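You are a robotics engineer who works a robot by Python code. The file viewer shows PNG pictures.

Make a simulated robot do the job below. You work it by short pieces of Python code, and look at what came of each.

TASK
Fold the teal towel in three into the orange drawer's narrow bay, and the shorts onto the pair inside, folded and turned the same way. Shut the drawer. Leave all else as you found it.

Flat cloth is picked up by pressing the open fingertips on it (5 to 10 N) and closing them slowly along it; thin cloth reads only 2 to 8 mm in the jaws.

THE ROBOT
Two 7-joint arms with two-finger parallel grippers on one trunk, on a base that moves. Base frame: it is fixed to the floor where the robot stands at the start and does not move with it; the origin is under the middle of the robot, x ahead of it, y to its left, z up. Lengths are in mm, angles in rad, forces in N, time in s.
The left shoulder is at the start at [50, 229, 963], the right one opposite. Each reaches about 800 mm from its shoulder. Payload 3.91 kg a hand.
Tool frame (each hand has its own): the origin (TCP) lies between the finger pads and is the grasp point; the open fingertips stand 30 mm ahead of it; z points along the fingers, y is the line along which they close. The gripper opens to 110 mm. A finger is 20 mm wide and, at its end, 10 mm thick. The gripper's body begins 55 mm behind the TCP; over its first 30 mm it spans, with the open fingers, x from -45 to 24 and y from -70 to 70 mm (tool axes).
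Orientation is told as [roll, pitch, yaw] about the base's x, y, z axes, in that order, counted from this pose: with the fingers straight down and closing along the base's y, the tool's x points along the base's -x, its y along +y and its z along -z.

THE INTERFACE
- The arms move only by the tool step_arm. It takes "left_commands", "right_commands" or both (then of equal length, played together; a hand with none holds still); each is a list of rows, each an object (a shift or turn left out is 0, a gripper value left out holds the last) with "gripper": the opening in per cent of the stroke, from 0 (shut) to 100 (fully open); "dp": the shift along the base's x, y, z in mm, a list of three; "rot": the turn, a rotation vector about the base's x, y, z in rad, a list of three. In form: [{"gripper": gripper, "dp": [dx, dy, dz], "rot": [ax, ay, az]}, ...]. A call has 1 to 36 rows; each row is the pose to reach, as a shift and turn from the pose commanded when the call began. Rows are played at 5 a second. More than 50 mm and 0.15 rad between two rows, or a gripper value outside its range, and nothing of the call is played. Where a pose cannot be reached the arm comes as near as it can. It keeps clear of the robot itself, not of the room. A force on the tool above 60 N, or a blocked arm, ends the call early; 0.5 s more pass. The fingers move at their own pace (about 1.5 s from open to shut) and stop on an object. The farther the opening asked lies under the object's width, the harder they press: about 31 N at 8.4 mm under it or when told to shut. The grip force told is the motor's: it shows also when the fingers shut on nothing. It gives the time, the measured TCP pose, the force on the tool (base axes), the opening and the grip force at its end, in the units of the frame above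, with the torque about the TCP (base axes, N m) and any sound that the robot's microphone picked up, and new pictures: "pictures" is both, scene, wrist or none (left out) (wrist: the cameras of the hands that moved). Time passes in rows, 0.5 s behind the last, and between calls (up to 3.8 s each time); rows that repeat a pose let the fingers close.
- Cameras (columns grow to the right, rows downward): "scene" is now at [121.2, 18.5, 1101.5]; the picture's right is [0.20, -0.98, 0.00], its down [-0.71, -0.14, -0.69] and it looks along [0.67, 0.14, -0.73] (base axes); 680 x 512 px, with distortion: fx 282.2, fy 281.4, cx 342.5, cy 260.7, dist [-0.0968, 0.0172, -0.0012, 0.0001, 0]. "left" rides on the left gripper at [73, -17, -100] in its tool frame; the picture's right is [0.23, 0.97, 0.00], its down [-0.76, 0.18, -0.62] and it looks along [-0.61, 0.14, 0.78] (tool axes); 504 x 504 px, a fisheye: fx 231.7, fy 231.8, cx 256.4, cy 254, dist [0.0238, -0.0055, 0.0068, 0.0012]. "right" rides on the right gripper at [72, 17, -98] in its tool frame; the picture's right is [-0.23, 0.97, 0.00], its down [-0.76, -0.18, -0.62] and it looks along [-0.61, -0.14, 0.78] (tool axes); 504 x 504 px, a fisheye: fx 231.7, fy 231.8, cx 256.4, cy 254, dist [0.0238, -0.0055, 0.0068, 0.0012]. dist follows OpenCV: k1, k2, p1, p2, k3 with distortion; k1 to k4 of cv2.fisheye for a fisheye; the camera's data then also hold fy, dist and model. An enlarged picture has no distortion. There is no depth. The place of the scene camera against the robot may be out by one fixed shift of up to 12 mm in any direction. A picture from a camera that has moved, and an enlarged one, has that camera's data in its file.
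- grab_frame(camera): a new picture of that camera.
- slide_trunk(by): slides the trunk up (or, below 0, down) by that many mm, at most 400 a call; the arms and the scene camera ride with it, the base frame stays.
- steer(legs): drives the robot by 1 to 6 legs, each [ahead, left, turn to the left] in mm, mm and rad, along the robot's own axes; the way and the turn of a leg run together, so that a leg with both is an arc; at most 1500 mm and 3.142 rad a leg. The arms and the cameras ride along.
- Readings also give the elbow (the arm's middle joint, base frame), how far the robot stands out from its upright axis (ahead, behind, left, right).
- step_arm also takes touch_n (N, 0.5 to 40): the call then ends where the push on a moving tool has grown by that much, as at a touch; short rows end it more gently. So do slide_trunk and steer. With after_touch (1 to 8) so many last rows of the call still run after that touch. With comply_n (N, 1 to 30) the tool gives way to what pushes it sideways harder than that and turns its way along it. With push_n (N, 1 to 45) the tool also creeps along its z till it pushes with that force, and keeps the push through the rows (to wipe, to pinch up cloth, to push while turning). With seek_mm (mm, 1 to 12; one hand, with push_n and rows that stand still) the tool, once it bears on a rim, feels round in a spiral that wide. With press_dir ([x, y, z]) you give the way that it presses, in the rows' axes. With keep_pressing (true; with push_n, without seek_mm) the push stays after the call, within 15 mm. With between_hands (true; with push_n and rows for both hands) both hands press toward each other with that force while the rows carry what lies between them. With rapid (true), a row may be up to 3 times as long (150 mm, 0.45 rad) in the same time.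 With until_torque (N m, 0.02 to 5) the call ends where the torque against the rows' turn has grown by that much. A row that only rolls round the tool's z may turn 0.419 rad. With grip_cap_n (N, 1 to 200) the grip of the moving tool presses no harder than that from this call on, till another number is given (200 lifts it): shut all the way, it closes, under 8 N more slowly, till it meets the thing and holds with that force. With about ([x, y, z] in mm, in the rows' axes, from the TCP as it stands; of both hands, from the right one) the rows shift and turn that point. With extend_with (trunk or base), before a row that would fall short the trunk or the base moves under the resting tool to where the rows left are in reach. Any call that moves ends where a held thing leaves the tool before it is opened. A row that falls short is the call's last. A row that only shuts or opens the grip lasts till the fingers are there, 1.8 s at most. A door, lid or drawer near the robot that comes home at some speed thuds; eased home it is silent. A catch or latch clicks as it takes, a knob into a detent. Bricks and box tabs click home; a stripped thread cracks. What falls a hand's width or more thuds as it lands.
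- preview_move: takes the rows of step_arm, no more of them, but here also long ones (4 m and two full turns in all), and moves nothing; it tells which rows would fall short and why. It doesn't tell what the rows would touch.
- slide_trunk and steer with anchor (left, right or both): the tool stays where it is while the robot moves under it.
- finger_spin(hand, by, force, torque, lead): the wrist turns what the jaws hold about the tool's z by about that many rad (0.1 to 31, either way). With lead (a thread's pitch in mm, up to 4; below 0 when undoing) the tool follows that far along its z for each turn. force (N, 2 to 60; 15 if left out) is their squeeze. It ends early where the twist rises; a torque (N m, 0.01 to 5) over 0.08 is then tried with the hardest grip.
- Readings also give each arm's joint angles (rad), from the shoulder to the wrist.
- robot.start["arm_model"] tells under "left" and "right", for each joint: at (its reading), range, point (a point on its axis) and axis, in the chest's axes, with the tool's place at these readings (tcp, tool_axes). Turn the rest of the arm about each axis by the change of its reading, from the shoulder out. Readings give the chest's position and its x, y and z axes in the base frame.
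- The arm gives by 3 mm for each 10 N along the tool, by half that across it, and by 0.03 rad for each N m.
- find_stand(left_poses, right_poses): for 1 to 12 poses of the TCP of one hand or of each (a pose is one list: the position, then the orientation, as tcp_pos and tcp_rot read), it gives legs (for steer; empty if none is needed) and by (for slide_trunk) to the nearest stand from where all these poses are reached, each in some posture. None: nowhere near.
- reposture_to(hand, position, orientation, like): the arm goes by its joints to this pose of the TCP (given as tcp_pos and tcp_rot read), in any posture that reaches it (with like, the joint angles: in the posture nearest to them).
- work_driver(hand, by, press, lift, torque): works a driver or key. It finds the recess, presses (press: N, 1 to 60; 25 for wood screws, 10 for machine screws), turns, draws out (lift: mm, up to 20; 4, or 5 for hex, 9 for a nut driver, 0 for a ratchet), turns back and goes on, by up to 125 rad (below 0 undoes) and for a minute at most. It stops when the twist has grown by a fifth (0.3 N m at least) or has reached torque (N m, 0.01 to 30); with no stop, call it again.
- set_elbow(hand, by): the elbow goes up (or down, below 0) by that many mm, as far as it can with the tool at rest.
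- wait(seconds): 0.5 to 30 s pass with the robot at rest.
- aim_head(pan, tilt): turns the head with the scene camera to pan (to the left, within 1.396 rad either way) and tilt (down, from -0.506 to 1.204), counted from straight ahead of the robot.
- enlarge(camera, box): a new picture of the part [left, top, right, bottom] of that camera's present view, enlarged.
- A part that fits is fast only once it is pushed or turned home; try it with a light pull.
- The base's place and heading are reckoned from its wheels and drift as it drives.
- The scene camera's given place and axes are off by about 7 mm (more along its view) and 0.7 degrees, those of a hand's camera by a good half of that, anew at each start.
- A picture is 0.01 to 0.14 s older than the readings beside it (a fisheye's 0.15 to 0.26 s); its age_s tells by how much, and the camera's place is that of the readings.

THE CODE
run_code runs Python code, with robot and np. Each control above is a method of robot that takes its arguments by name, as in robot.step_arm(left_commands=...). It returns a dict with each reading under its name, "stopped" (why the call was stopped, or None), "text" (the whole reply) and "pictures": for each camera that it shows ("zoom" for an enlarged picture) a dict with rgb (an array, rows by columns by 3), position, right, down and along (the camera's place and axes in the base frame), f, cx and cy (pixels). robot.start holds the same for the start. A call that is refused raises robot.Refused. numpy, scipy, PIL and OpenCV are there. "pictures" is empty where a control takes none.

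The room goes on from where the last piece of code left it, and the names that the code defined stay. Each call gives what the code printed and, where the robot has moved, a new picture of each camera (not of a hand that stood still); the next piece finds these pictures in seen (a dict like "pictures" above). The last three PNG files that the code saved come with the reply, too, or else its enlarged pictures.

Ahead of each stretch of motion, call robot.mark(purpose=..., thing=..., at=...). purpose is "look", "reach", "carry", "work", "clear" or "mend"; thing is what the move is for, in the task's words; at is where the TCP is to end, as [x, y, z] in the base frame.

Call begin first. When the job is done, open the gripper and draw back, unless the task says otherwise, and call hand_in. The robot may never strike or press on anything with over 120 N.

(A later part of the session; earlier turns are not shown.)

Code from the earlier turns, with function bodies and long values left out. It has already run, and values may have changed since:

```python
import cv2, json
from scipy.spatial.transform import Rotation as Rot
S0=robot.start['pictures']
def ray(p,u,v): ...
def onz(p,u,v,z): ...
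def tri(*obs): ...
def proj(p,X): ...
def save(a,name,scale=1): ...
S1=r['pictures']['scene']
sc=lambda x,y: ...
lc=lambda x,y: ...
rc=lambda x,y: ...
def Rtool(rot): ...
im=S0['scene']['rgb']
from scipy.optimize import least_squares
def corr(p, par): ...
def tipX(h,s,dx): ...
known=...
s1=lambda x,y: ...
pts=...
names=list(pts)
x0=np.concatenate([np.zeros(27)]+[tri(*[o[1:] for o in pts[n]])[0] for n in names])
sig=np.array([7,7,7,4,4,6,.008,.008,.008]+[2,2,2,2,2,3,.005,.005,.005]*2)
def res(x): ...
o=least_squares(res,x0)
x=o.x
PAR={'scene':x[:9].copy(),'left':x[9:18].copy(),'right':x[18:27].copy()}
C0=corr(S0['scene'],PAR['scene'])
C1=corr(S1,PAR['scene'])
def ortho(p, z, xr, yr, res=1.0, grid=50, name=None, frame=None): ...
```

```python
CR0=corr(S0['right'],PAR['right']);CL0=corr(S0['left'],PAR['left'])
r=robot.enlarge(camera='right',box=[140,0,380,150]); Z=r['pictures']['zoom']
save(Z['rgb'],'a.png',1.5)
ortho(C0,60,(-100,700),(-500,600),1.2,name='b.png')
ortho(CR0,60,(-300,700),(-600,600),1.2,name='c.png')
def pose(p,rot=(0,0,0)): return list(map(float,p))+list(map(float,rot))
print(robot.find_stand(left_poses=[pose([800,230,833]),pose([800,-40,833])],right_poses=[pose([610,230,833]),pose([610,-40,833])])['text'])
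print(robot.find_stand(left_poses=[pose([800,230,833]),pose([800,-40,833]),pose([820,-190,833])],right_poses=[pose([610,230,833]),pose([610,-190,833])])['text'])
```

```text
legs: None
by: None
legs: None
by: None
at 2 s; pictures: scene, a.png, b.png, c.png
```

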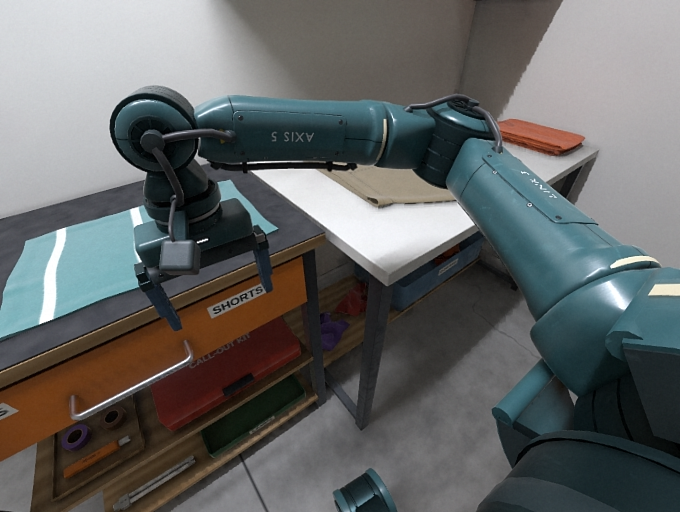

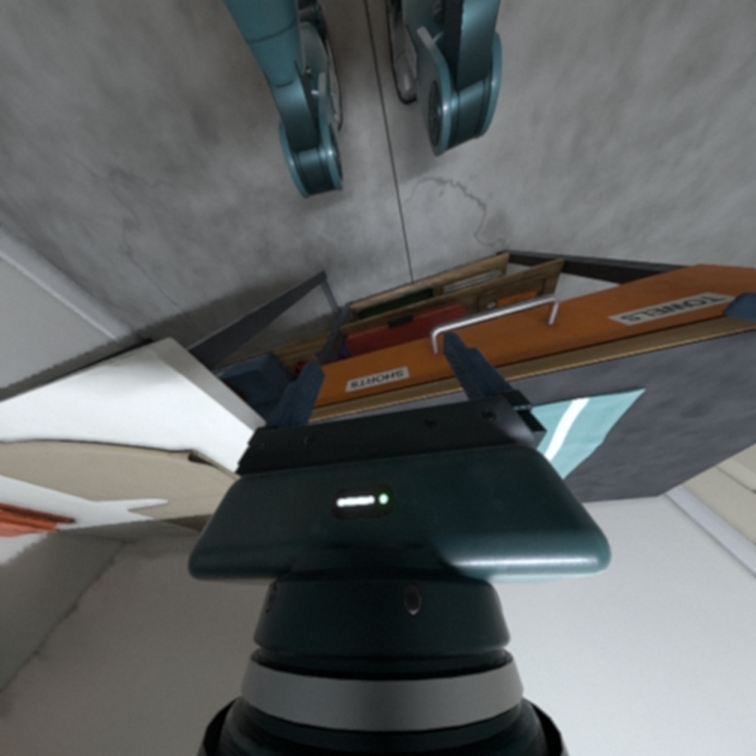

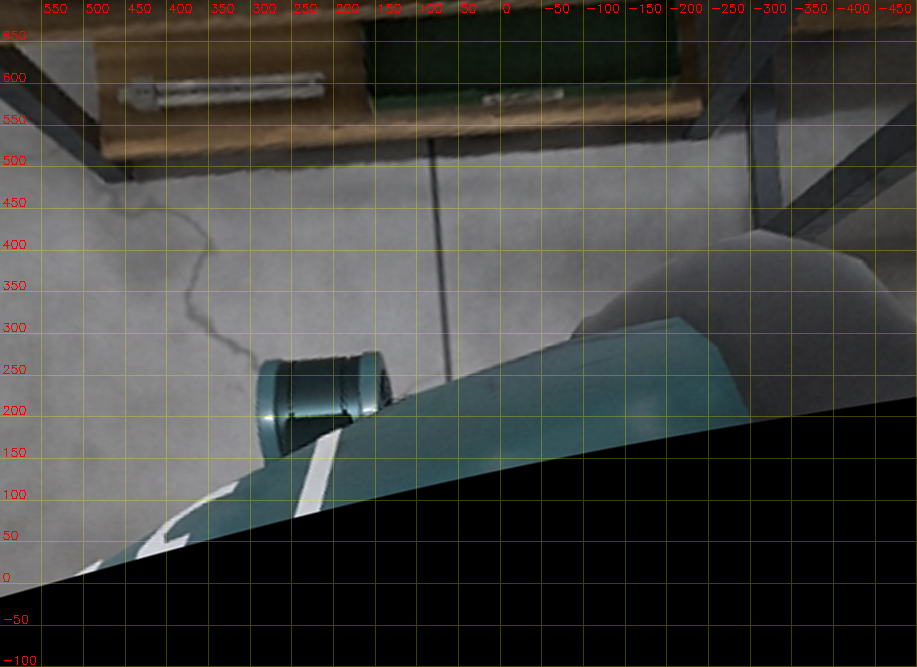

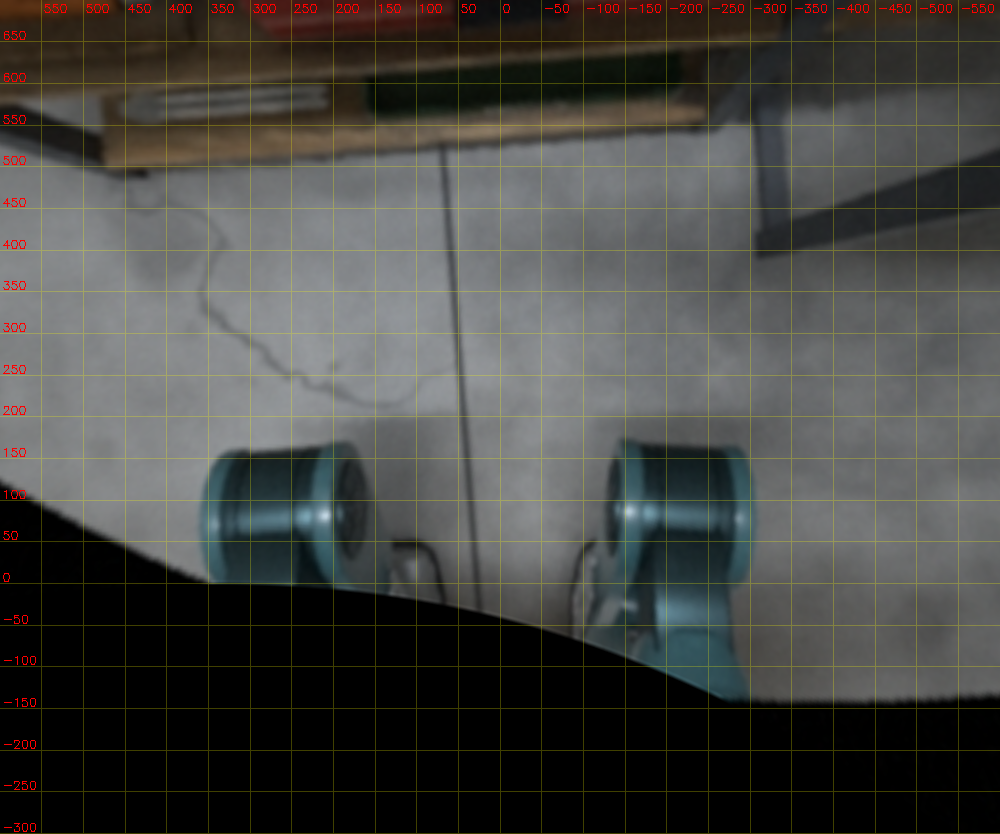

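```python
print('knee L', tri((C0,292,462),(CR0,328,18)))
print('knee L front', tri((C0,293,444),(CR0,331,41)))
print('knee R', tri((C1,362,492),(CR0,196,44)))
AM=robot.start['arm_model']
def fk(h,q,full=False):
    m=AM[h];R=np.eye(3);t=np.zeros(3);pts=[]
    for i in range(7):
        p=np.array(m['point'][i]);a=np.array(m['axis'][i]);a=a/np.linalg.norm(a)
        pts.append(R@p+t)
        Ri=Rot.from_rotvec(a*(q[i]-m['at'][i])).as_matrix()
        t=t+R@(p-Ri@p);R=R@Ri
    P=R@np.array(m['tcp'])+t;T=R@np.array(m['tool_axes']).T
    return (P,T,np.array(pts)) if full else (P,T)
def ik(h,P,T,base=(0,0,0,963.3),q0=None,w=0.02):
    bx,by,ba,bz=base;Rb=Rot.from_euler('z',ba).as_matrix()
    Pc=Rb.T@(np.array(P,float)-[bx,by,bz]);Tc=Rb.T@T
    rg=np.array(AM[h]['range']);q0=np.array(AM[h]['at']) if q0 is None else np.array(q0)
    q0=np.clip(q0,rg[:,0]+.031,rg[:,1]-.031)
    def f(q):
        p,t=fk(h,q);return np.concatenate([(p-Pc)/10,Rot.from_matrix(t@Tc.T).as_rotvec()*20,w*(q-q0)])
    o=least_squares(f,q0,bounds=(rg[:,0]+.03,rg[:,1]-.03))
    r=f(o.x);p,t,pts=fk(h,o.x,True)
    return o.x,round(np.linalg.norm(r[:3])*10,1),round(np.linalg.norm(r[3:6])/20,3),(pts@Rb.T+[bx,by,bz])
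for h in('left','right'):
    P,T,pts=fk(h,robot.start[h+'_joint angles'],True);print(P,T,pts)
for pp in ([800,230,833],[800,-40,833],[820,-190,833],[700,230,833]):
    print(pp,robot.find_stand(left_poses=[pose(pp)])['text'].replace('\n',' '),'|',robot.find_stand(right_poses=[pose(pp)])['text'].replace('\n',' '))
r=robot.grab_frame(camera='left');save(r['pictures']['left']['rgb'][0:200,60:330],'a.png',4)
save(S0['right']['rgb'][0:160,130:400],'b.png',4)
```

```text
knee L (array([184.4, 138.8, 442. ]), [5.1, 5.1])
knee L front (array([224.4, 158.5, 374.6]), [5.9, 5.9])
knee R (array([ 190. , -142.4,  455.4]), [5.2, 5.2])
[ 458.726  350.85  -148.059] [[-1.   -0.01 -0.  ]
 [-0.01  1.    0.  ]
 [ 0.    0.   -1.  ]] [[ 50.    164.6     0.   ]
 [ 50.    229.      0.   ]
 [ 90.297 312.749  -3.224]
 [202.173 499.681  -7.409]
 [291.97  463.357   8.239]
 [458.75  350.88   41.941]
 [458.785 350.9   -13.059]]
[ 412.433  -61.882 -101.593] [[-1.    -0.005  0.004]
 [-0.005  1.    -0.001]
 [-0.004 -0.001 -1.   ]] [[  50.    -164.6      0.   ]
 [  50.    -229.       0.   ]
 [ 132.431 -270.24    12.292]
 [ 333.29  -348.494   44.479]
 [ 371.489 -259.701   60.819]
 [ 411.788  -61.613   88.407]
 [ 412.001  -61.747   33.407]]
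[800, 230, 833] legs: [[150.0, 75.0, 0.0], [0.0, 0.0, -0.524]] by: 0.0 | legs: [[150.0, 75.0, 0.0], [0.0, 0.0, 1.047]] by: 0.0
[800, -40, 833] legs: [[150.0, 0.0, 0.0], [0.0, 0.0, -1.047]] by: 0.0 | legs: [[150.0, 75.0, 0.0], [0.0, 0.0, 0.524]] by: 0.0
[820, -190, 833] legs: [[150.0, -75.0, 0.0], [0.0, 0.0, -1.047]] by: 0.0 | legs: [[150.0, 0.0, 0.0], [0.0, 0.0, 1.047]] by: 0.0
[700, 230, 833] legs: [[150.0, 0.0, 0.0], [0.0, 0.0, -0.262]] by: 0.0 | legs: [[150.0, 150.0, 0.0], [0.0, 0.0, 0.524]] by: 0.0
at 2 s; pictures: scene, a.png, b.png
```

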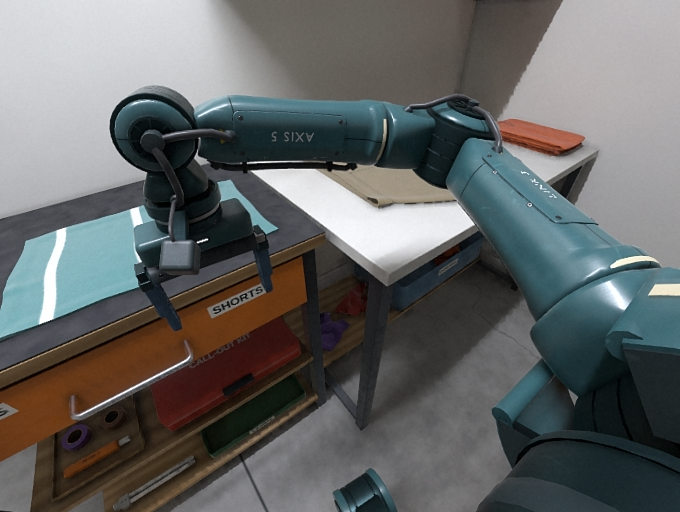

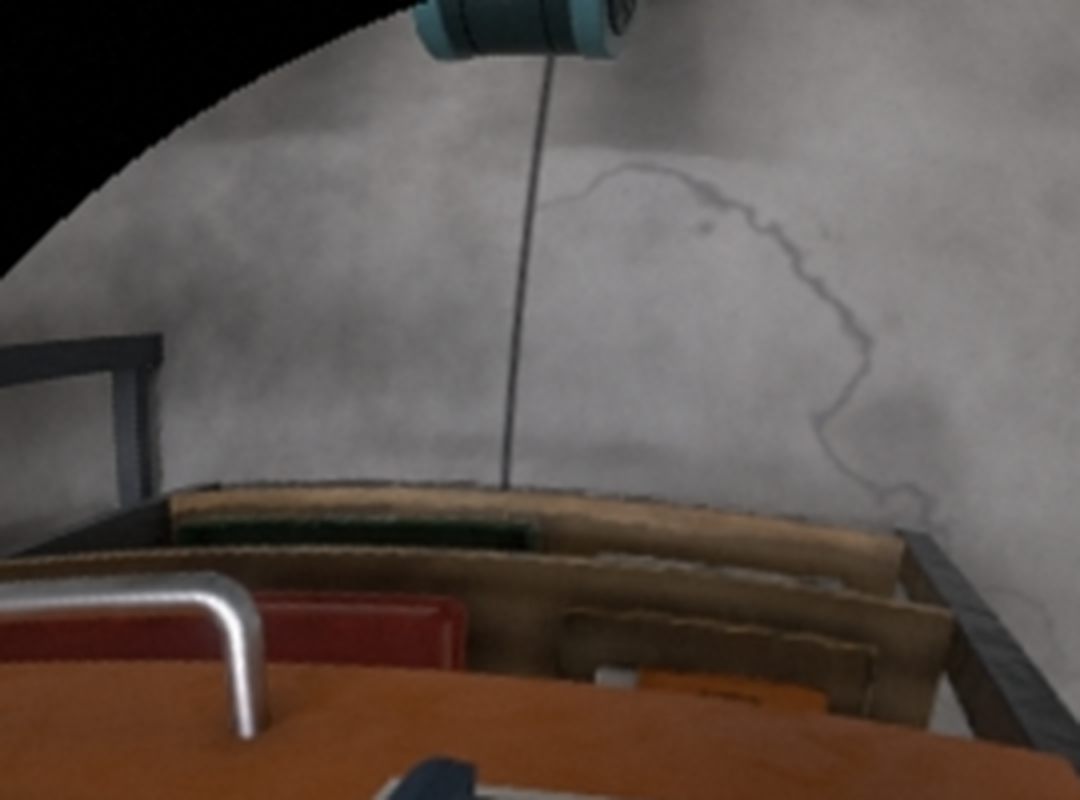

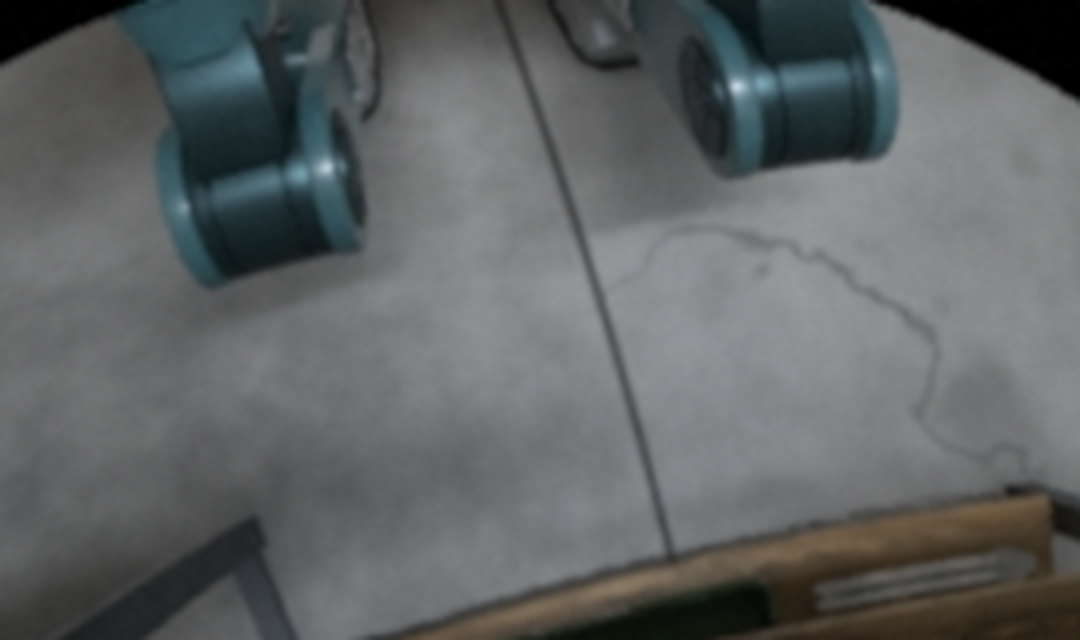

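```python
BA=0.08
def Tm(yaw=0,pitch=0,roll=0):
    # pitch>0: fingers point ahead (wrist toward robot); roll>0: fingers point to the left
    return Rot.from_euler('z',yaw).as_matrix()@Rot.from_euler('x',roll).as_matrix()@Rot.from_euler('y',-pitch).as_matrix()@np.diag([-1,1,-1.])
def segd(a,b,c,d):
    t=np.linspace(0,1,12)[:,None];A=a+(b-a)*t;B=c+(d-c)*t
    return np.linalg.norm(A[:,None]-B[None],axis=2).min()
def caps(pts,P,T):
    return [(pts[1],pts[3],60),(pts[3],pts[5],50),(pts[5],P-T[:,2]*70,50),(P+T@[73,0,-100],P+T@[73,0,-105],28)]
def clear(c1,c2): return min(segd(a,b,c,d)-r1-r2 for a,b,r1 in c1 for c,d,r2 in c2)
far=[(815,232),(828,95),(838,-40),(852,-182),(840,-50),(828,80)]
near=[(590,222),(600,90),(612,-50),(625,-192),(615,-55),(603,75)]
zs=[805,890,812,805,890,815]
def evalstand(base,pf,pn,verbose=False):
    ql=AM['left']['at'];qr=AM['right']['at'];out=[]
    for f_,n_,z in zip(far,near,zs):
        Tl=Tm(BA,pf);Tr=Tm(BA,pn)
        Pl=np.array([*f_,z])-30*Tl[:,2];Pr=np.array([*n_,z])-30*Tr[:,2]
        ql,el,_,pl=ik('left',Pl,Tl,base,ql);qr,er,_,pr=ik('right',Pr,Tr,base,qr)
        out.append((el,er,round(np.linalg.norm(pl[5]-pl[1])),round(np.linalg.norm(pr[5]-pr[1])),round(clear(caps(pl,Pl,Tl),caps(pr,Pr,Tr)))))
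        if verbose: print(ql.round(2),qr.round(2),pl[3].round(),pr[3].round())
    return out
for base,pf,pn in [((215,60,-0.6,1063),.25,.25),((235,40,-0.45,1063),.25,.1),((235,20,-0.45,1063),.25,.25),((250,0,-0.3,1063),.3,.2)]:
    print(base,pf,pn); 
    for o_ in evalstand(base,pf,pn,True): print('   ',[float(a) for a in o_])
print('floor corner',onz(C0,62,250,0),onz(C0,150,258,0),onz(C0,0,300,0))
```

```text
(215, 60, -0.6, 1063) 0.25 0.25
[ 1.34  1.56 -1.48  1.94 -1.85  1.32 -2.04] [ 1.18 -0.37 -1.57  1.6  -2.19  1.31 -1.9 ] [ 579.  464. 1059.] [ 416. -196.  955.]
[ 1.55  1.15 -1.42  1.8  -1.79  1.64 -1.84] [ 1.76 -0.37 -1.57  1.49 -1.63  1.39 -1.94] [ 660.  366. 1063.] [ 429. -205. 1115.]
[ 1.44  0.73 -1.49  1.47 -1.92  1.52 -1.72] [ 1.63 -0.04 -1.75  1.64 -1.74  1.26 -2.09] [ 694.  243. 1032.] [ 400. -304. 1079.]
[ 1.47  0.2  -1.5   0.76 -1.92  1.45 -1.88] [ 1.62  0.27 -1.77  1.63 -1.7   1.19 -2.43] [ 661.   81. 1032.] [ 341. -382. 1074.]
[ 1.57  0.69 -1.44  1.43 -1.84  1.66 -1.76] [ 1.77 -0.02 -1.64  1.63 -1.58  1.35 -2.15] [ 696.  230. 1065.] [ 392. -307. 1124.]
[ 1.42  1.11 -1.49  1.78 -1.89  1.48 -1.78] [ 1.41 -0.37 -1.57  1.46 -1.95  1.51 -1.99] [ 665.  356. 1042.] [ 431. -206. 1019.]
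    [0.0, 72.6, 378.0, 453.0, 69.0]
    [0.0, 6.9, 411.0, 476.0, 72.0]
    [0.0, 0.0, 480.0, 445.0, 70.0]
    [0.0, 0.0, 581.0, 448.0, 71.0]
    [0.0, 0.0, 487.0, 447.0, 69.0]
    [0.0, 0.2, 416.0, 480.0, 69.0]
(235, 40, -0.45, 1063) 0.25 0.1
[ 1.32  1.39 -1.43  1.92 -1.87  1.36 -2.05] [ 1.31 -0.37 -1.57  1.52 -1.93  1.34 -1.8 ] [ 577.  464. 1047.] [ 483. -188.  992.]
[ 1.53  0.98 -1.39  1.77 -1.81  1.65 -1.86] [ 1.55 -0.36 -1.41  1.43 -1.71  1.7  -1.9 ] [ 657.  364. 1058.] [ 491. -195. 1061.]
[ 1.43  0.56 -1.47  1.43 -1.94  1.53 -1.75] [ 1.42  0.06 -1.52  1.7  -1.8   1.58 -2.05] [ 688.  241. 1026.] [ 457. -321. 1017.]
[ 1.46  0.01 -1.48  0.69 -1.95  1.45 -1.92] [ 1.42  0.41 -1.51  1.74 -1.78  1.53 -2.35] [ 650.   75. 1030.] [ 394. -409. 1019.]
[ 1.55  0.52 -1.41  1.39 -1.86  1.67 -1.78] [ 1.56  0.06 -1.42  1.69 -1.65  1.67 -2.06] [ 690.  228. 1061.] [ 460. -323. 1064.]
[ 1.4   0.94 -1.46  1.75 -1.92  1.51 -1.8 ] [ 1.45 -0.3  -1.57  1.47 -1.78  1.56 -1.9 ] [ 660.  354. 1032.] [ 488. -213. 1028.]
    [0.0, 63.3, 384.0, 470.0, 54.0]
    [0.0, 0.0, 418.0, 486.0, 57.0]
    [0.0, 0.0, 487.0, 433.0, 55.0]
    [0.0, 0.0, 588.0, 425.0, 56.0]
    [0.0, 0.0, 494.0, 436.0, 54.0]
    [0.0, 0.0, 423.0, 479.0, 54.0]
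(235, 20, -0.45, 1063) 0.25 0.25
[ 1.32  1.44 -1.45  1.91 -1.86  1.34 -2.1 ] [ 1.21 -0.37 -1.57  1.59 -2.17  1.34 -1.76] [ 565.  454. 1051.] [ 475. -205.  964.]
[ 1.53  1.04 -1.39  1.79 -1.8   1.64 -1.88] [ 1.77 -0.37 -1.57  1.52 -1.63  1.46 -1.76] [ 648.  360. 1060.] [ 486. -210. 1118.]
[ 1.43  0.63 -1.48  1.49 -1.93  1.53 -1.75] [ 1.65  0.03 -1.76  1.81 -1.78  1.3  -1.85] [ 686.  240. 1027.] [ 464. -334. 1084.]
[ 1.45  0.11 -1.49  0.83 -1.94  1.47 -1.87] [ 1.65  0.42 -1.81  1.88 -1.77  1.21 -2.16] [ 663.   82. 1029.] [ 395. -432. 1082.]
[ 1.55  0.59 -1.42  1.45 -1.85  1.66 -1.78] [ 1.8   0.06 -1.65  1.8  -1.6   1.37 -1.92] [ 689.  227. 1061.] [ 454. -339. 1132.]
[ 1.41  1.   -1.47  1.78 -1.91  1.49 -1.83] [ 1.68 -0.35 -1.75  1.55 -1.72  1.31 -1.73] [ 652.  351. 1035.] [ 490. -218. 1090.]
    [0.0, 69.4, 384.0, 456.0, 69.0]
    [0.0, 0.7, 412.0, 469.0, 72.0]
    [0.0, 0.0, 476.0, 409.0, 70.0]
    [0.0, 0.0, 574.0, 393.0, 71.0]
    [0.0, 0.0, 483.0, 410.0, 69.0]
    [0.0, 0.0, 416.0, 463.0, 69.0]
(250, 0, -0.3, 1063) 0.3 0.2
[ 1.3   1.28 -1.41  1.9  -1.93  1.34 -2.11] [ 1.3  -0.37 -1.57  1.53 -2.04  1.38 -1.65] [ 551.  451. 1038.] [ 528. -188.  988.]
[ 1.51  0.88 -1.37  1.78 -1.86  1.63 -1.9 ] [ 1.53 -0.32 -1.41  1.57 -1.82  1.73 -1.67] [ 635.  358. 1054.] [ 540. -209. 1053.]
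[ 1.41  0.47 -1.47  1.47 -2.01  1.53 -1.77] [ 1.39  0.15 -1.53  1.91 -1.93  1.6  -1.78] [ 671.  238. 1020.] [ 514. -348. 1009.]
[ 1.44 -0.05 -1.48  0.8  -2.02  1.45 -1.89] [ 1.38  0.58 -1.51  2.03 -1.9   1.5  -2.08] [ 647.   79. 1025.] [ 438. -459. 1014.]
[ 1.54  0.43 -1.4   1.43 -1.92  1.66 -1.8 ] [ 1.55  0.15 -1.41  1.91 -1.74  1.68 -1.79] [ 675.  225. 1056.] [ 518. -351. 1059.]
[ 1.38  0.84 -1.44  1.76 -1.98  1.5  -1.85] [ 1.44 -0.25 -1.58  1.62 -1.9   1.58 -1.66] [ 638.  348. 1024.] [ 538. -228. 1024.]
    [0.0, 57.6, 388.0, 468.0, 58.0]
    [0.0, 0.0, 415.0, 459.0, 61.0]
    [0.0, 0.0, 480.0, 385.0, 59.0]
    [0.0, 0.0, 577.0, 356.0, 60.0]
    [0.0, 0.0, 486.0, 386.0, 58.0]
    [0.0, 0.0, 420.0, 450.0, 58.0]
floor corner [ 882.684 1955.859    0.   ] [ 950.477 1324.865    0.   ] [ 488.663 1962.572    0.   ]
at 2 s; pictures: none, as the robot has not moved
```

```python
def brief(r):
    ks=['t','left_tcp_pos','left_tcp_rot','left_contact_force','left_finger_gap','left_grip_force','left_joint angles','left_elbow','right_tcp_pos','right_tcp_rot','right_contact_force','right_finger_gap','right_grip_force','right_joint angles','right_elbow','robot x, y, heading','chest position']
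    print('stopped:',r['stopped'])
    for k in ks:
        if k in r: print(' ',k,r[k])
    known_=set(robot.start.keys())
    for l in r['text'].split('\n'):
        if l.split(':')[0] not in known_: print('  >',l)
robot.mark(purpose='reach',thing='teal towel',at=[459,350,956])
r=robot.slide_trunk(by=140); brief(r); ST=r
S2=robot.grab_frame(camera='scene')['pictures']['scene']
r=robot.aim_head(pan=0.25,tilt=0.95); S3=r['pictures']['scene']; ST=r
R3=robot.grab_frame(camera='right')['pictures']['right']
L3=robot.grab_frame(camera='left')['pictures']['left']
save(S2['rgb'],'a.png',1.5)
print(r['stands out'])
```

```text
stopped: None
  t 3.8
  left_tcp_pos [458.9, 350.4, 955.4]
  left_tcp_rot [0.0, 0.0, 0.009]
  left_contact_force [0.1, 0.1, 0.1]
  left_finger_gap 110.0
  left_grip_force 0.0
  left_joint angles [1.484, 1.119, -1.326, 1.721, -1.585, 1.738, -2.539]
  left_elbow [202.7, 498.9, 1094.9]
  right_tcp_pos [412.2, -62.3, 1000.4]
  right_tcp_rot [-0.003, -0.002, 0.005]
  right_contact_force [-0.1, -0.1, 0.0]
  right_finger_gap 110.0
  right_grip_force 0.0
  right_joint angles [1.714, 0.461, -1.463, 1.812, -1.407, 1.707, -1.777]
  right_elbow [333.0, -348.8, 1147.0]
  robot x, y, heading [-1.3, 0.9, -0.006]
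  chest position [0.2, 0.0, 1103.8]
[510.0, 300.0, 560.0, 410.0]
at 5 s; pictures: scene, right, left, a.png
```

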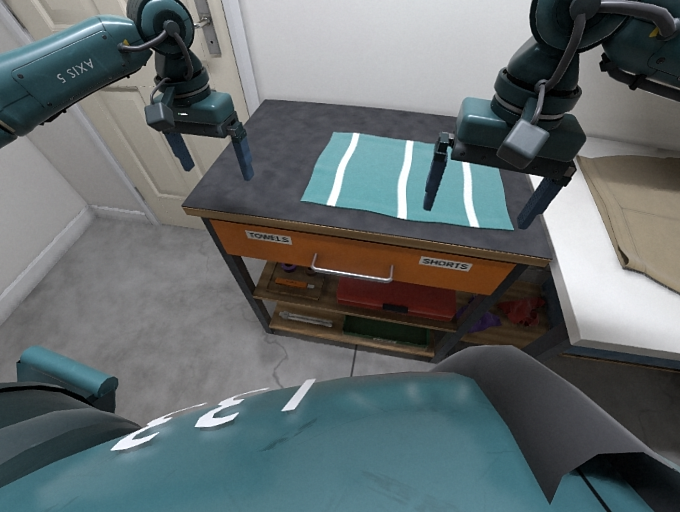

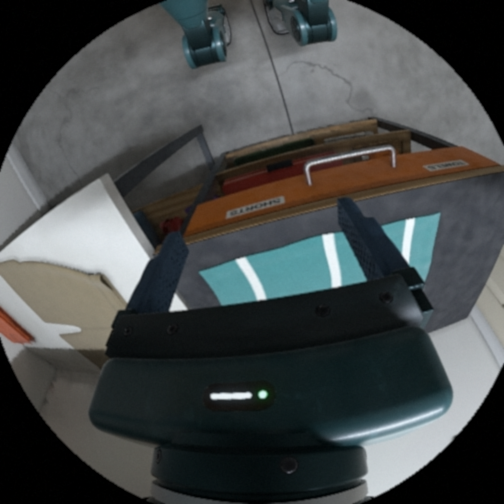

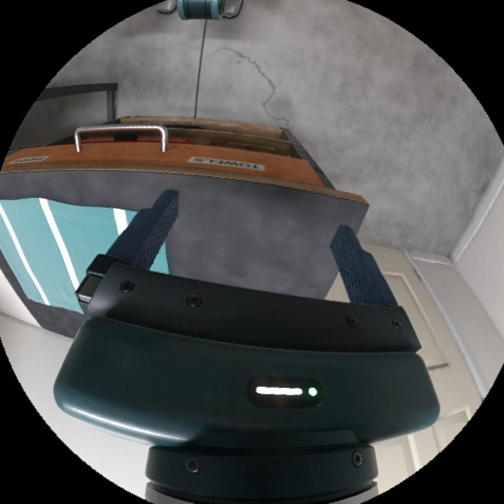

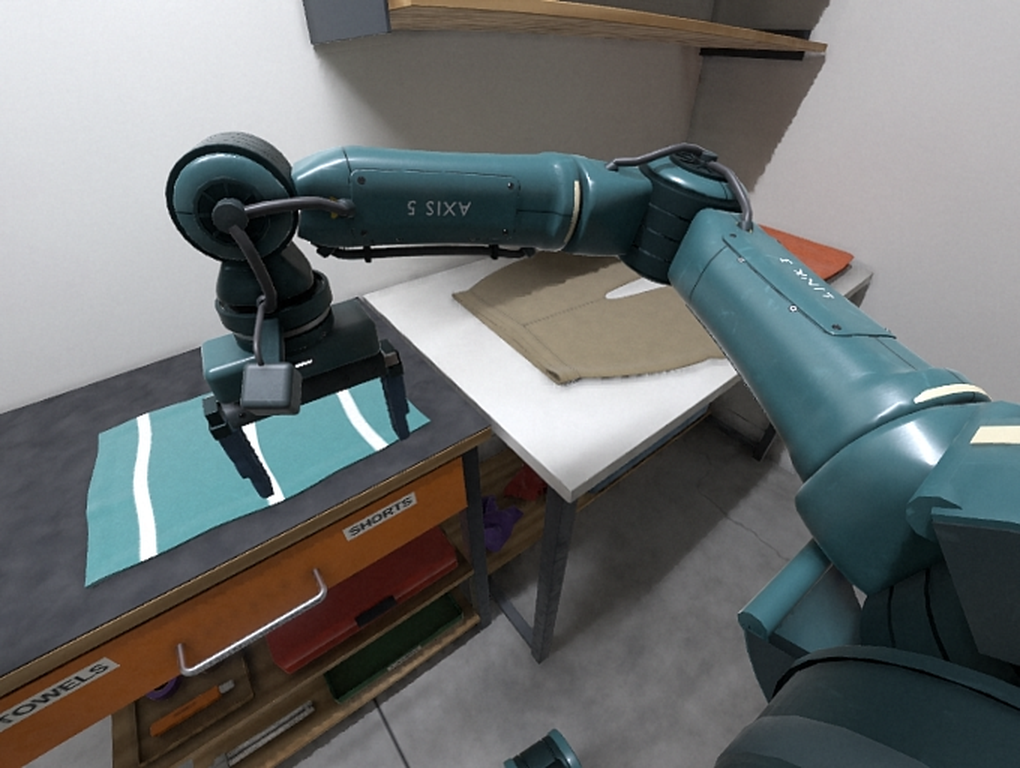

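```python
save(S3['rgb'][85:310,170:580],'a.png',3.5)
save(R3['rgb'][0:320,100:504],'b.png',3.5)
save(L3['rgb'][0:350,0:400],'c.png',3.5)
```

```text
at 5 s; pictures: a.png, b.png, c.png
```

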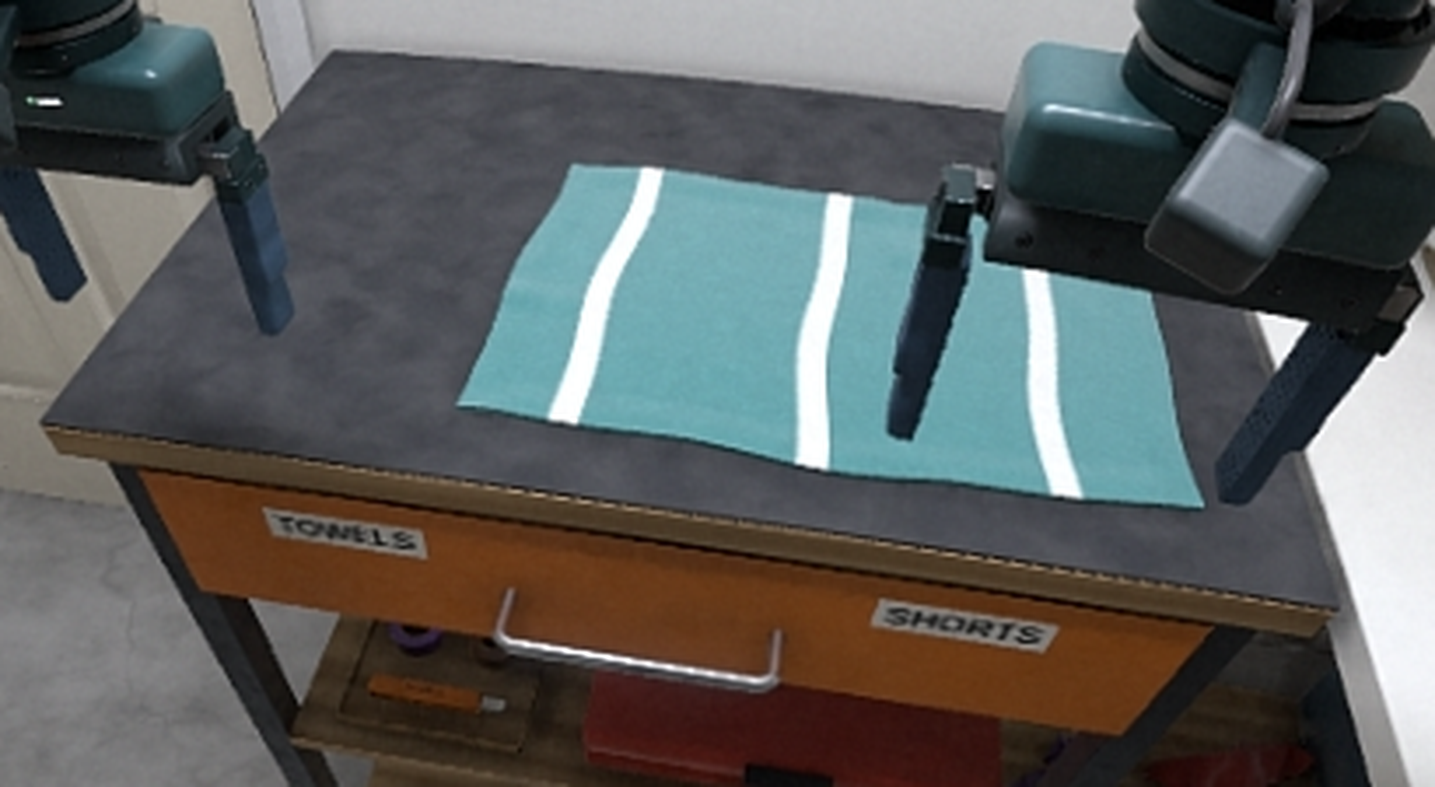

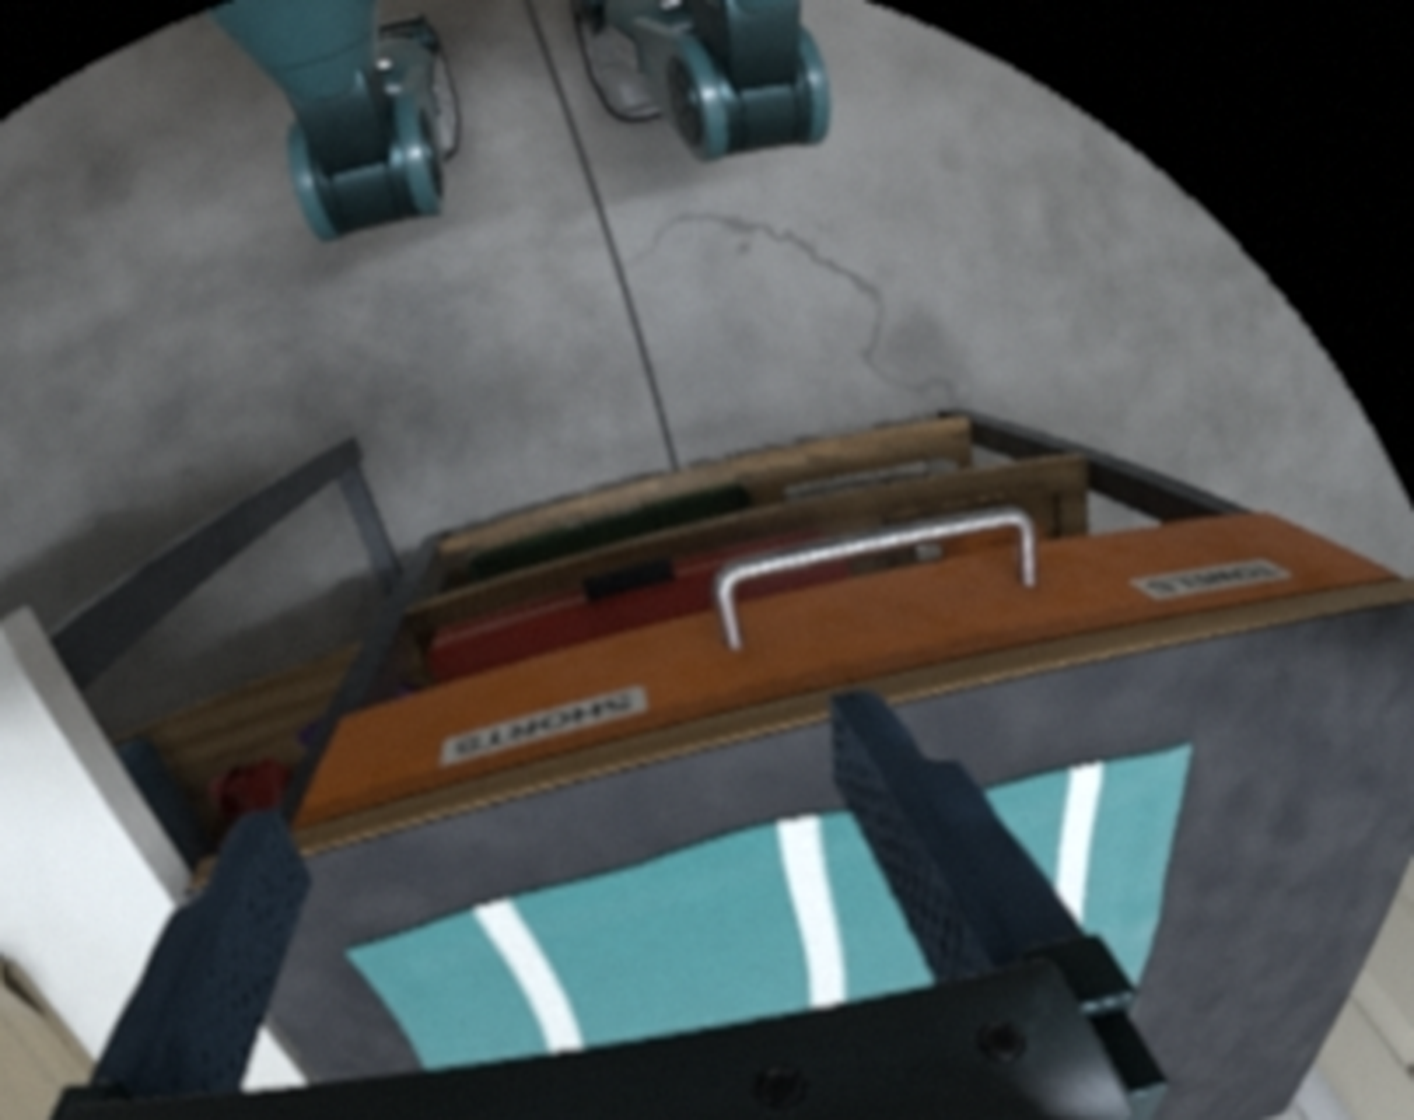

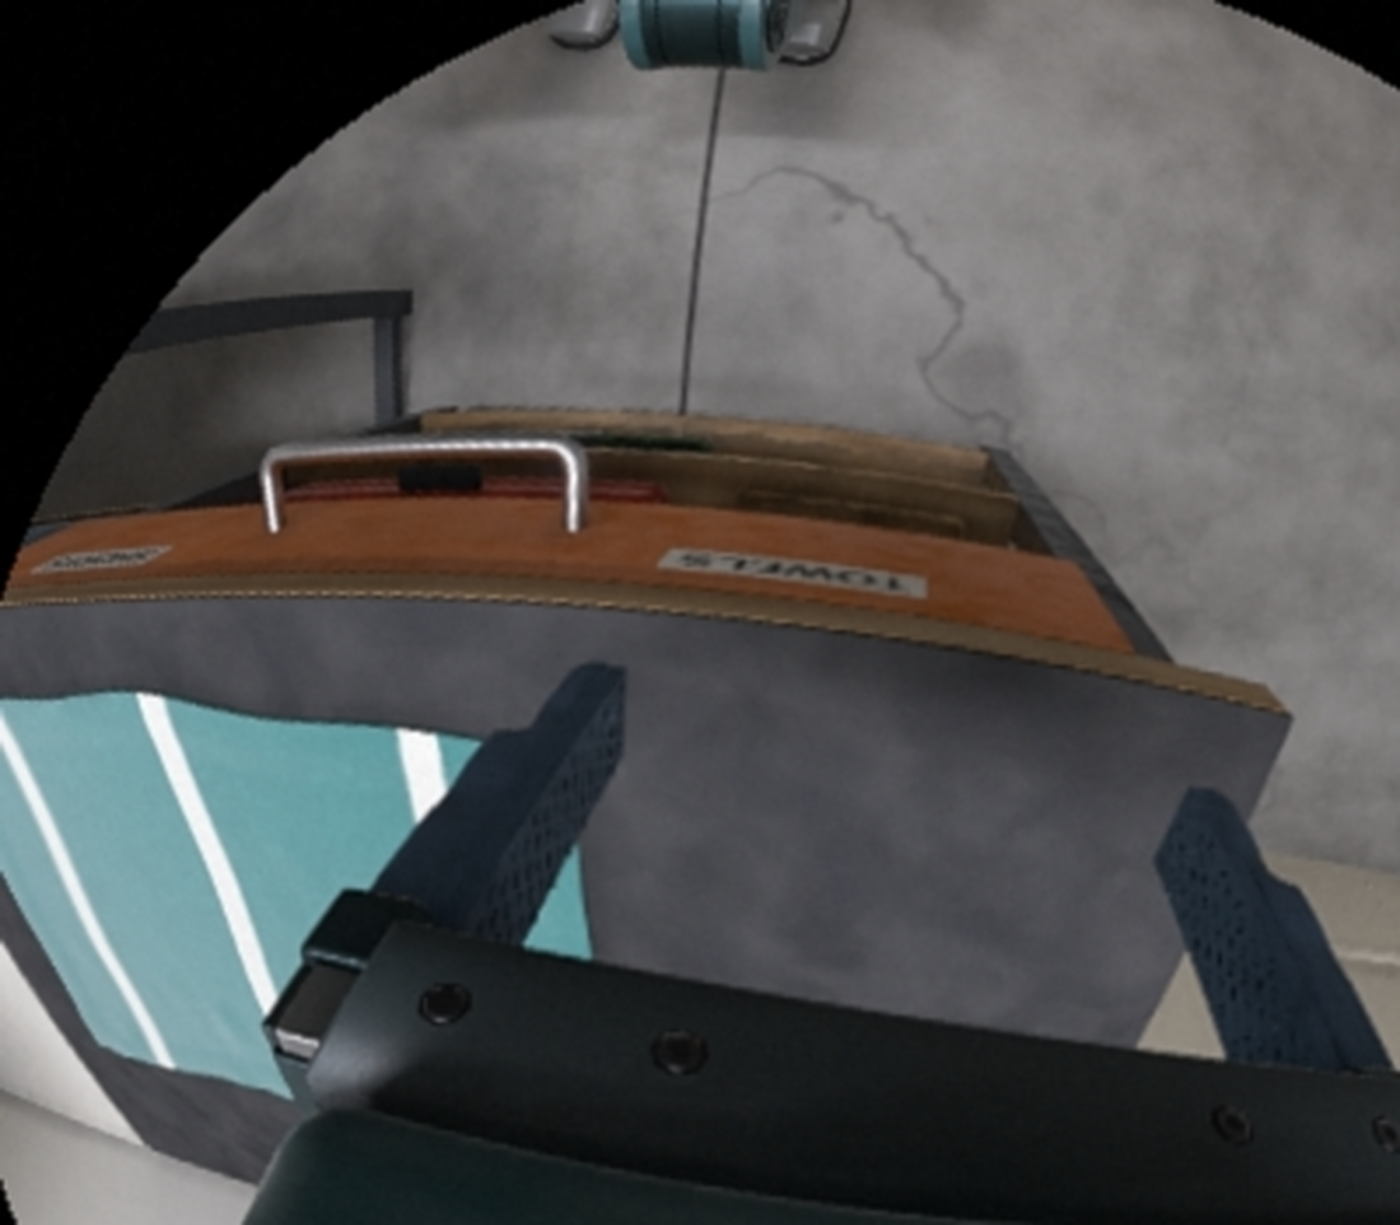

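```python
s3=lambda x,y:('scene',S3,170+x/3.5-.36,85+y/3.5-.36)
r3=lambda x,y:('right',R3,100+x/3.5-.36,y/3.5-.36)
l3=lambda x,y:('left',L3,x/3.5-.36,y/3.5-.36)
s2=lambda x,y:('scene',S2,x/1.5-.17,y/1.5-.17)
pts['hlf']+=[s3(511,592),r3(1030,582),l3(573,528),s2(180,647)]
pts['hrf']+=[s3(777,632),r3(736,646),l3(275,529),s2(316,572)]
pts['FL']+=[s3(41,422),l3(1293,717)]
pts['tnl']+=[s3(456,405),r3(1193,744),s2(85,586)]
pts['stripe']+=[s3(563,422),r3(1086,764),l3(418,732),s2(148,559)]
pts['smid']=[s3(812,466),r3(797,819),l3(149,694),('scene',)+sc(835,352)]
pts['sright']=[s3(1067,497),r3(492,904),s2(380,448)]
pts['tnr']=[s3(1204,507),r3(346,951),s2(431,421)]
pts['tfl']=[s3(572,164),('scene',)+sc(589,128),s2(100,433)]
pts['tfr']=[l3(102,1046),('scene',S1,231,180)]
pts['sTL']+=[s3(880,599),r3(647,712)]
pts['sTR']+=[s3(1060,626),r3(440,765),l3(30,573)]
pts['dBL']+=[s3(202,590),r3(1262,512),l3(1075,562)]
pts['dBR']=[s3(1123,735),r3(343,718),l3(75,523)]
pts['FR']=[s3(1340,608),('scene',)+sc(1378,464),s2(490,427)]
pts['white']+=[s2(572,490)]
pts['leg']=[r3(357,439),l3(411,291),('right',)+rc(582,149),('left',)+lc(301,12),s2(540,662)]
pts['knee']=[r3(712,157),l3(634,69)]
pts['knee2']=[r3(820,143),l3(765,70)]
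def tipX2(r,h,s,dx):
    return np.array(r[h+'_tcp_pos'])+Rtool(r[h+'_tcp_rot'])@np.array([dx,s*(r[h+'_finger_gap']/2+5),30])
known+=[('scene',S3,tipX2(ST,'left',1,9),s3(62,301)[2:]),('scene',S3,tipX2(ST,'left',-1,9),s3(270,335)[2:]),('scene',S3,tipX2(ST,'right',1,9),s3(900,438)[2:]),('scene',S3,tipX2(ST,'right',-1,9),s3(1234,503)[2:])]
names=list(pts)
x0=np.concatenate([PAR['scene'],PAR['left'],PAR['right']]+[tri(*[o[1:] for o in pts[n]])[0] for n in names])
o=least_squares(res,x0,loss='soft_l1',f_scale=1.5);x=o.x
print(x[:27].reshape(3,9)); print(np.abs(res(x)[27:]).mean(),np.abs(res(x)[27:]).max())
PT={n:x[27+3*i:30+3*i].round(1) for i,n in enumerate(names)}
for n in names: print(n,PT[n])
PAR={'scene':x[:9].copy(),'left':x[9:18].copy(),'right':x[18:27].copy()}
def C(p,cam='scene'): return corr(p,PAR[cam])
ortho(C(S3),803,(450,1100),(-500,550),1.0,name='a.png')
ortho(C(S2),803,(300,1150),(-1300,0),1.0,name='b.png');
```

```text
Traceback (most recent call last):
  File "code13", line 6, in <module>
    pts['hlf']+=[s3(511,592),r3(1030,582),l3(573,528),s2(180,647)]
    ~~~^^^^^^^
IndexError: only integers, slices (`:`), ellipsis (`...`), numpy.newaxis (`None`) and integer or boolean arrays are valid indices
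at 5 s; pictures: none, as the robot has not moved
```

```python
pts={'hlf':[('scene',)+sc(536,507),('left',)+lc(366,310),('right',)+rc(1308,352),('scene',)+s1(95,666)],
'hrf':[('scene',)+sc(808,535),('left',)+lc(72,305),('right',)+rc(988,425),('scene',)+s1(543,445)],
'hlb':[('scene',)+sc(526,552),('left',)+lc(355,205),('right',)+rc(1305,278),('scene',)+s1(95,748)],
'hrb':[('scene',)+sc(803,580),('left',)+lc(58,225),('right',)+rc(982,345),('scene',)+s1(563,512)],
'FL':[('scene',)+sc(59,344),('left',)+lc(1273,596)],
'tnl':[('scene',)+sc(476,312),('right',)+rc(1474,551)],
'stripe':[('scene',)+sc(583,321),('right',)+rc(1376,582),('left',)+lc(178,606)],
'sTL':[('scene',)+sc(911,486),('right',)+rc(889,517),('scene',)+s1(627,313)],
'sTR':[('scene',)+sc(1096,505),('right',)+rc(643,574)],
'sBR':[('scene',)+sc(1081,537),('right',)+rc(650,534)],
'sBL':[('scene',)+sc(903,519),('right',)+rc(881,478),('scene',)+s1(645,353)],
'tTL':[('scene',)+sc(283,426),('left',)+lc(806,423)],
'dBL':[('scene',)+sc(228,526),('left',)+lc(980,329)],
'white':[('scene',S1,388,273),('right',)+rc(128,428)]}
pts['hlf']+=[s3(511,592),r3(1030,582),l3(573,528),s2(180,647)]
pts['hrf']+=[s3(777,632),r3(736,646),l3(275,529),s2(316,572)]
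pts['FL']+=[s3(41,422),l3(1293,717)]
pts['tnl']+=[s3(456,405),r3(1193,744),s2(85,586)]
pts['stripe']+=[s3(563,422),r3(1086,764),l3(418,732),s2(148,559)]
pts['smid']=[s3(812,466),r3(797,819),l3(149,694),('scene',)+sc(835,352)]
pts['sright']=[s3(1067,497),r3(492,904),s2(380,448)]
pts['tnr']=[s3(1204,507),r3(346,951),s2(431,421)]
pts['tfl']=[s3(572,164),('scene',)+sc(589,128),s2(100,433)]
pts['tfr']=[l3(102,1046),('scene',S1,231,180)]
pts['sTL']+=[s3(880,599),r3(647,712)]
pts['sTR']+=[s3(1060,626),r3(440,765),l3(30,573)]
pts['dBL']+=[s3(202,590),r3(1262,512),l3(1075,562)]
pts['dBR']=[s3(1123,735),r3(343,718),l3(75,523)]
pts['FR']=[s3(1340,608),('scene',)+sc(1378,464),s2(490,427)]
pts['white']+=[s2(572,490)]
pts['leg']=[r3(357,439),l3(411,291),('right',)+rc(582,149),('left',)+lc(301,12),s2(540,662)]
pts['knee']=[r3(712,157),l3(634,69)]
pts['knee2']=[r3(820,143),l3(765,70)]
def tipX2(r,h,s,dx):
    return np.array(r[h+'_tcp_pos'])+Rtool(r[h+'_tcp_rot'])@np.array([dx,s*(r[h+'_finger_gap']/2+5),30])
known+=[('scene',S3,tipX2(ST,'left',1,9),s3(62,301)[2:]),('scene',S3,tipX2(ST,'left',-1,9),s3(270,335)[2:]),('scene',S3,tipX2(ST,'right',1,9),s3(900,438)[2:]),('scene',S3,tipX2(ST,'right',-1,9),s3(1234,503)[2:])]
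names=list(pts)
x0=np.concatenate([PAR['scene'],PAR['left'],PAR['right']]+[tri(*[o[1:] for o in pts[n]])[0] for n in names])
o=least_squares(res,x0,loss='soft_l1',f_scale=1.5);x=o.x
print(x[:27].reshape(3,9)); print(np.abs(res(x)[27:]).mean(),np.abs(res(x)[27:]).max())
PT={n:x[27+3*i:30+3*i].round(1) for i,n in enumerate(names)}
for n in names: print(n,PT[n])
PAR={'scene':x[:9].copy(),'left':x[9:18].copy(),'right':x[18:27].copy()}
def C(p,cam='scene'): return corr(p,PAR[cam])
ortho(C(S3),803,(450,1100),(-500,550),1.0,name='a.png')
ortho(C(S2),803,(300,1150),(-1300,0),1.0,name='b.png');
```

```text
[[-4.431  5.521  1.646 -4.143 -6.261 17.039  0.008 -0.009 -0.011]
 [ 0.104 -1.602  0.98  -1.58   0.402 -2.181 -0.003 -0.005  0.003]
 [-1.544 -0.038  1.329 -0.347 -0.279 -8.762  0.004  0.003 -0.001]]
0.4218154103849088 2.825099469550472
hlf [495.5 199.5 693.6]
hrf [510.5  20.3 691.7]
hlb [456.5 194.7 691.9]
hrb [471.2  19.9 690.4]
FL [470.8 502.8 800.1]
tnl [545.7 243.  807. ]
stripe [548.9 176.4 805.9]
sTL [517.2 -35.2 740.2]
sTR [ 524.1 -145.9  740.9]
sBR [ 526.5 -148.1  710.4]
sBL [513.9 -35.1 716.1]
tTL [482.3 363.3 745.3]
dBL [476.5 447.2 635.5]
white [ 369.4 -311.6  792.9]
smid [551.6  22.8 805.3]
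sright [ 567.2 -125.1  807.6]
tnr [ 588.5 -211.8  799.2]
tfl [850.5 257.4 802.1]
tfr [ 888.  -200.7  800. ]
dBR [ 528.4 -227.9  635.3]
FR [ 524.8 -280.3  802.3]
leg [ 395.9 -322.8   -7.6]
knee [213.3 104.  440.5]
knee2 [204.4 192.9 429.7]
at 5 s; pictures: a.png, b.png
```

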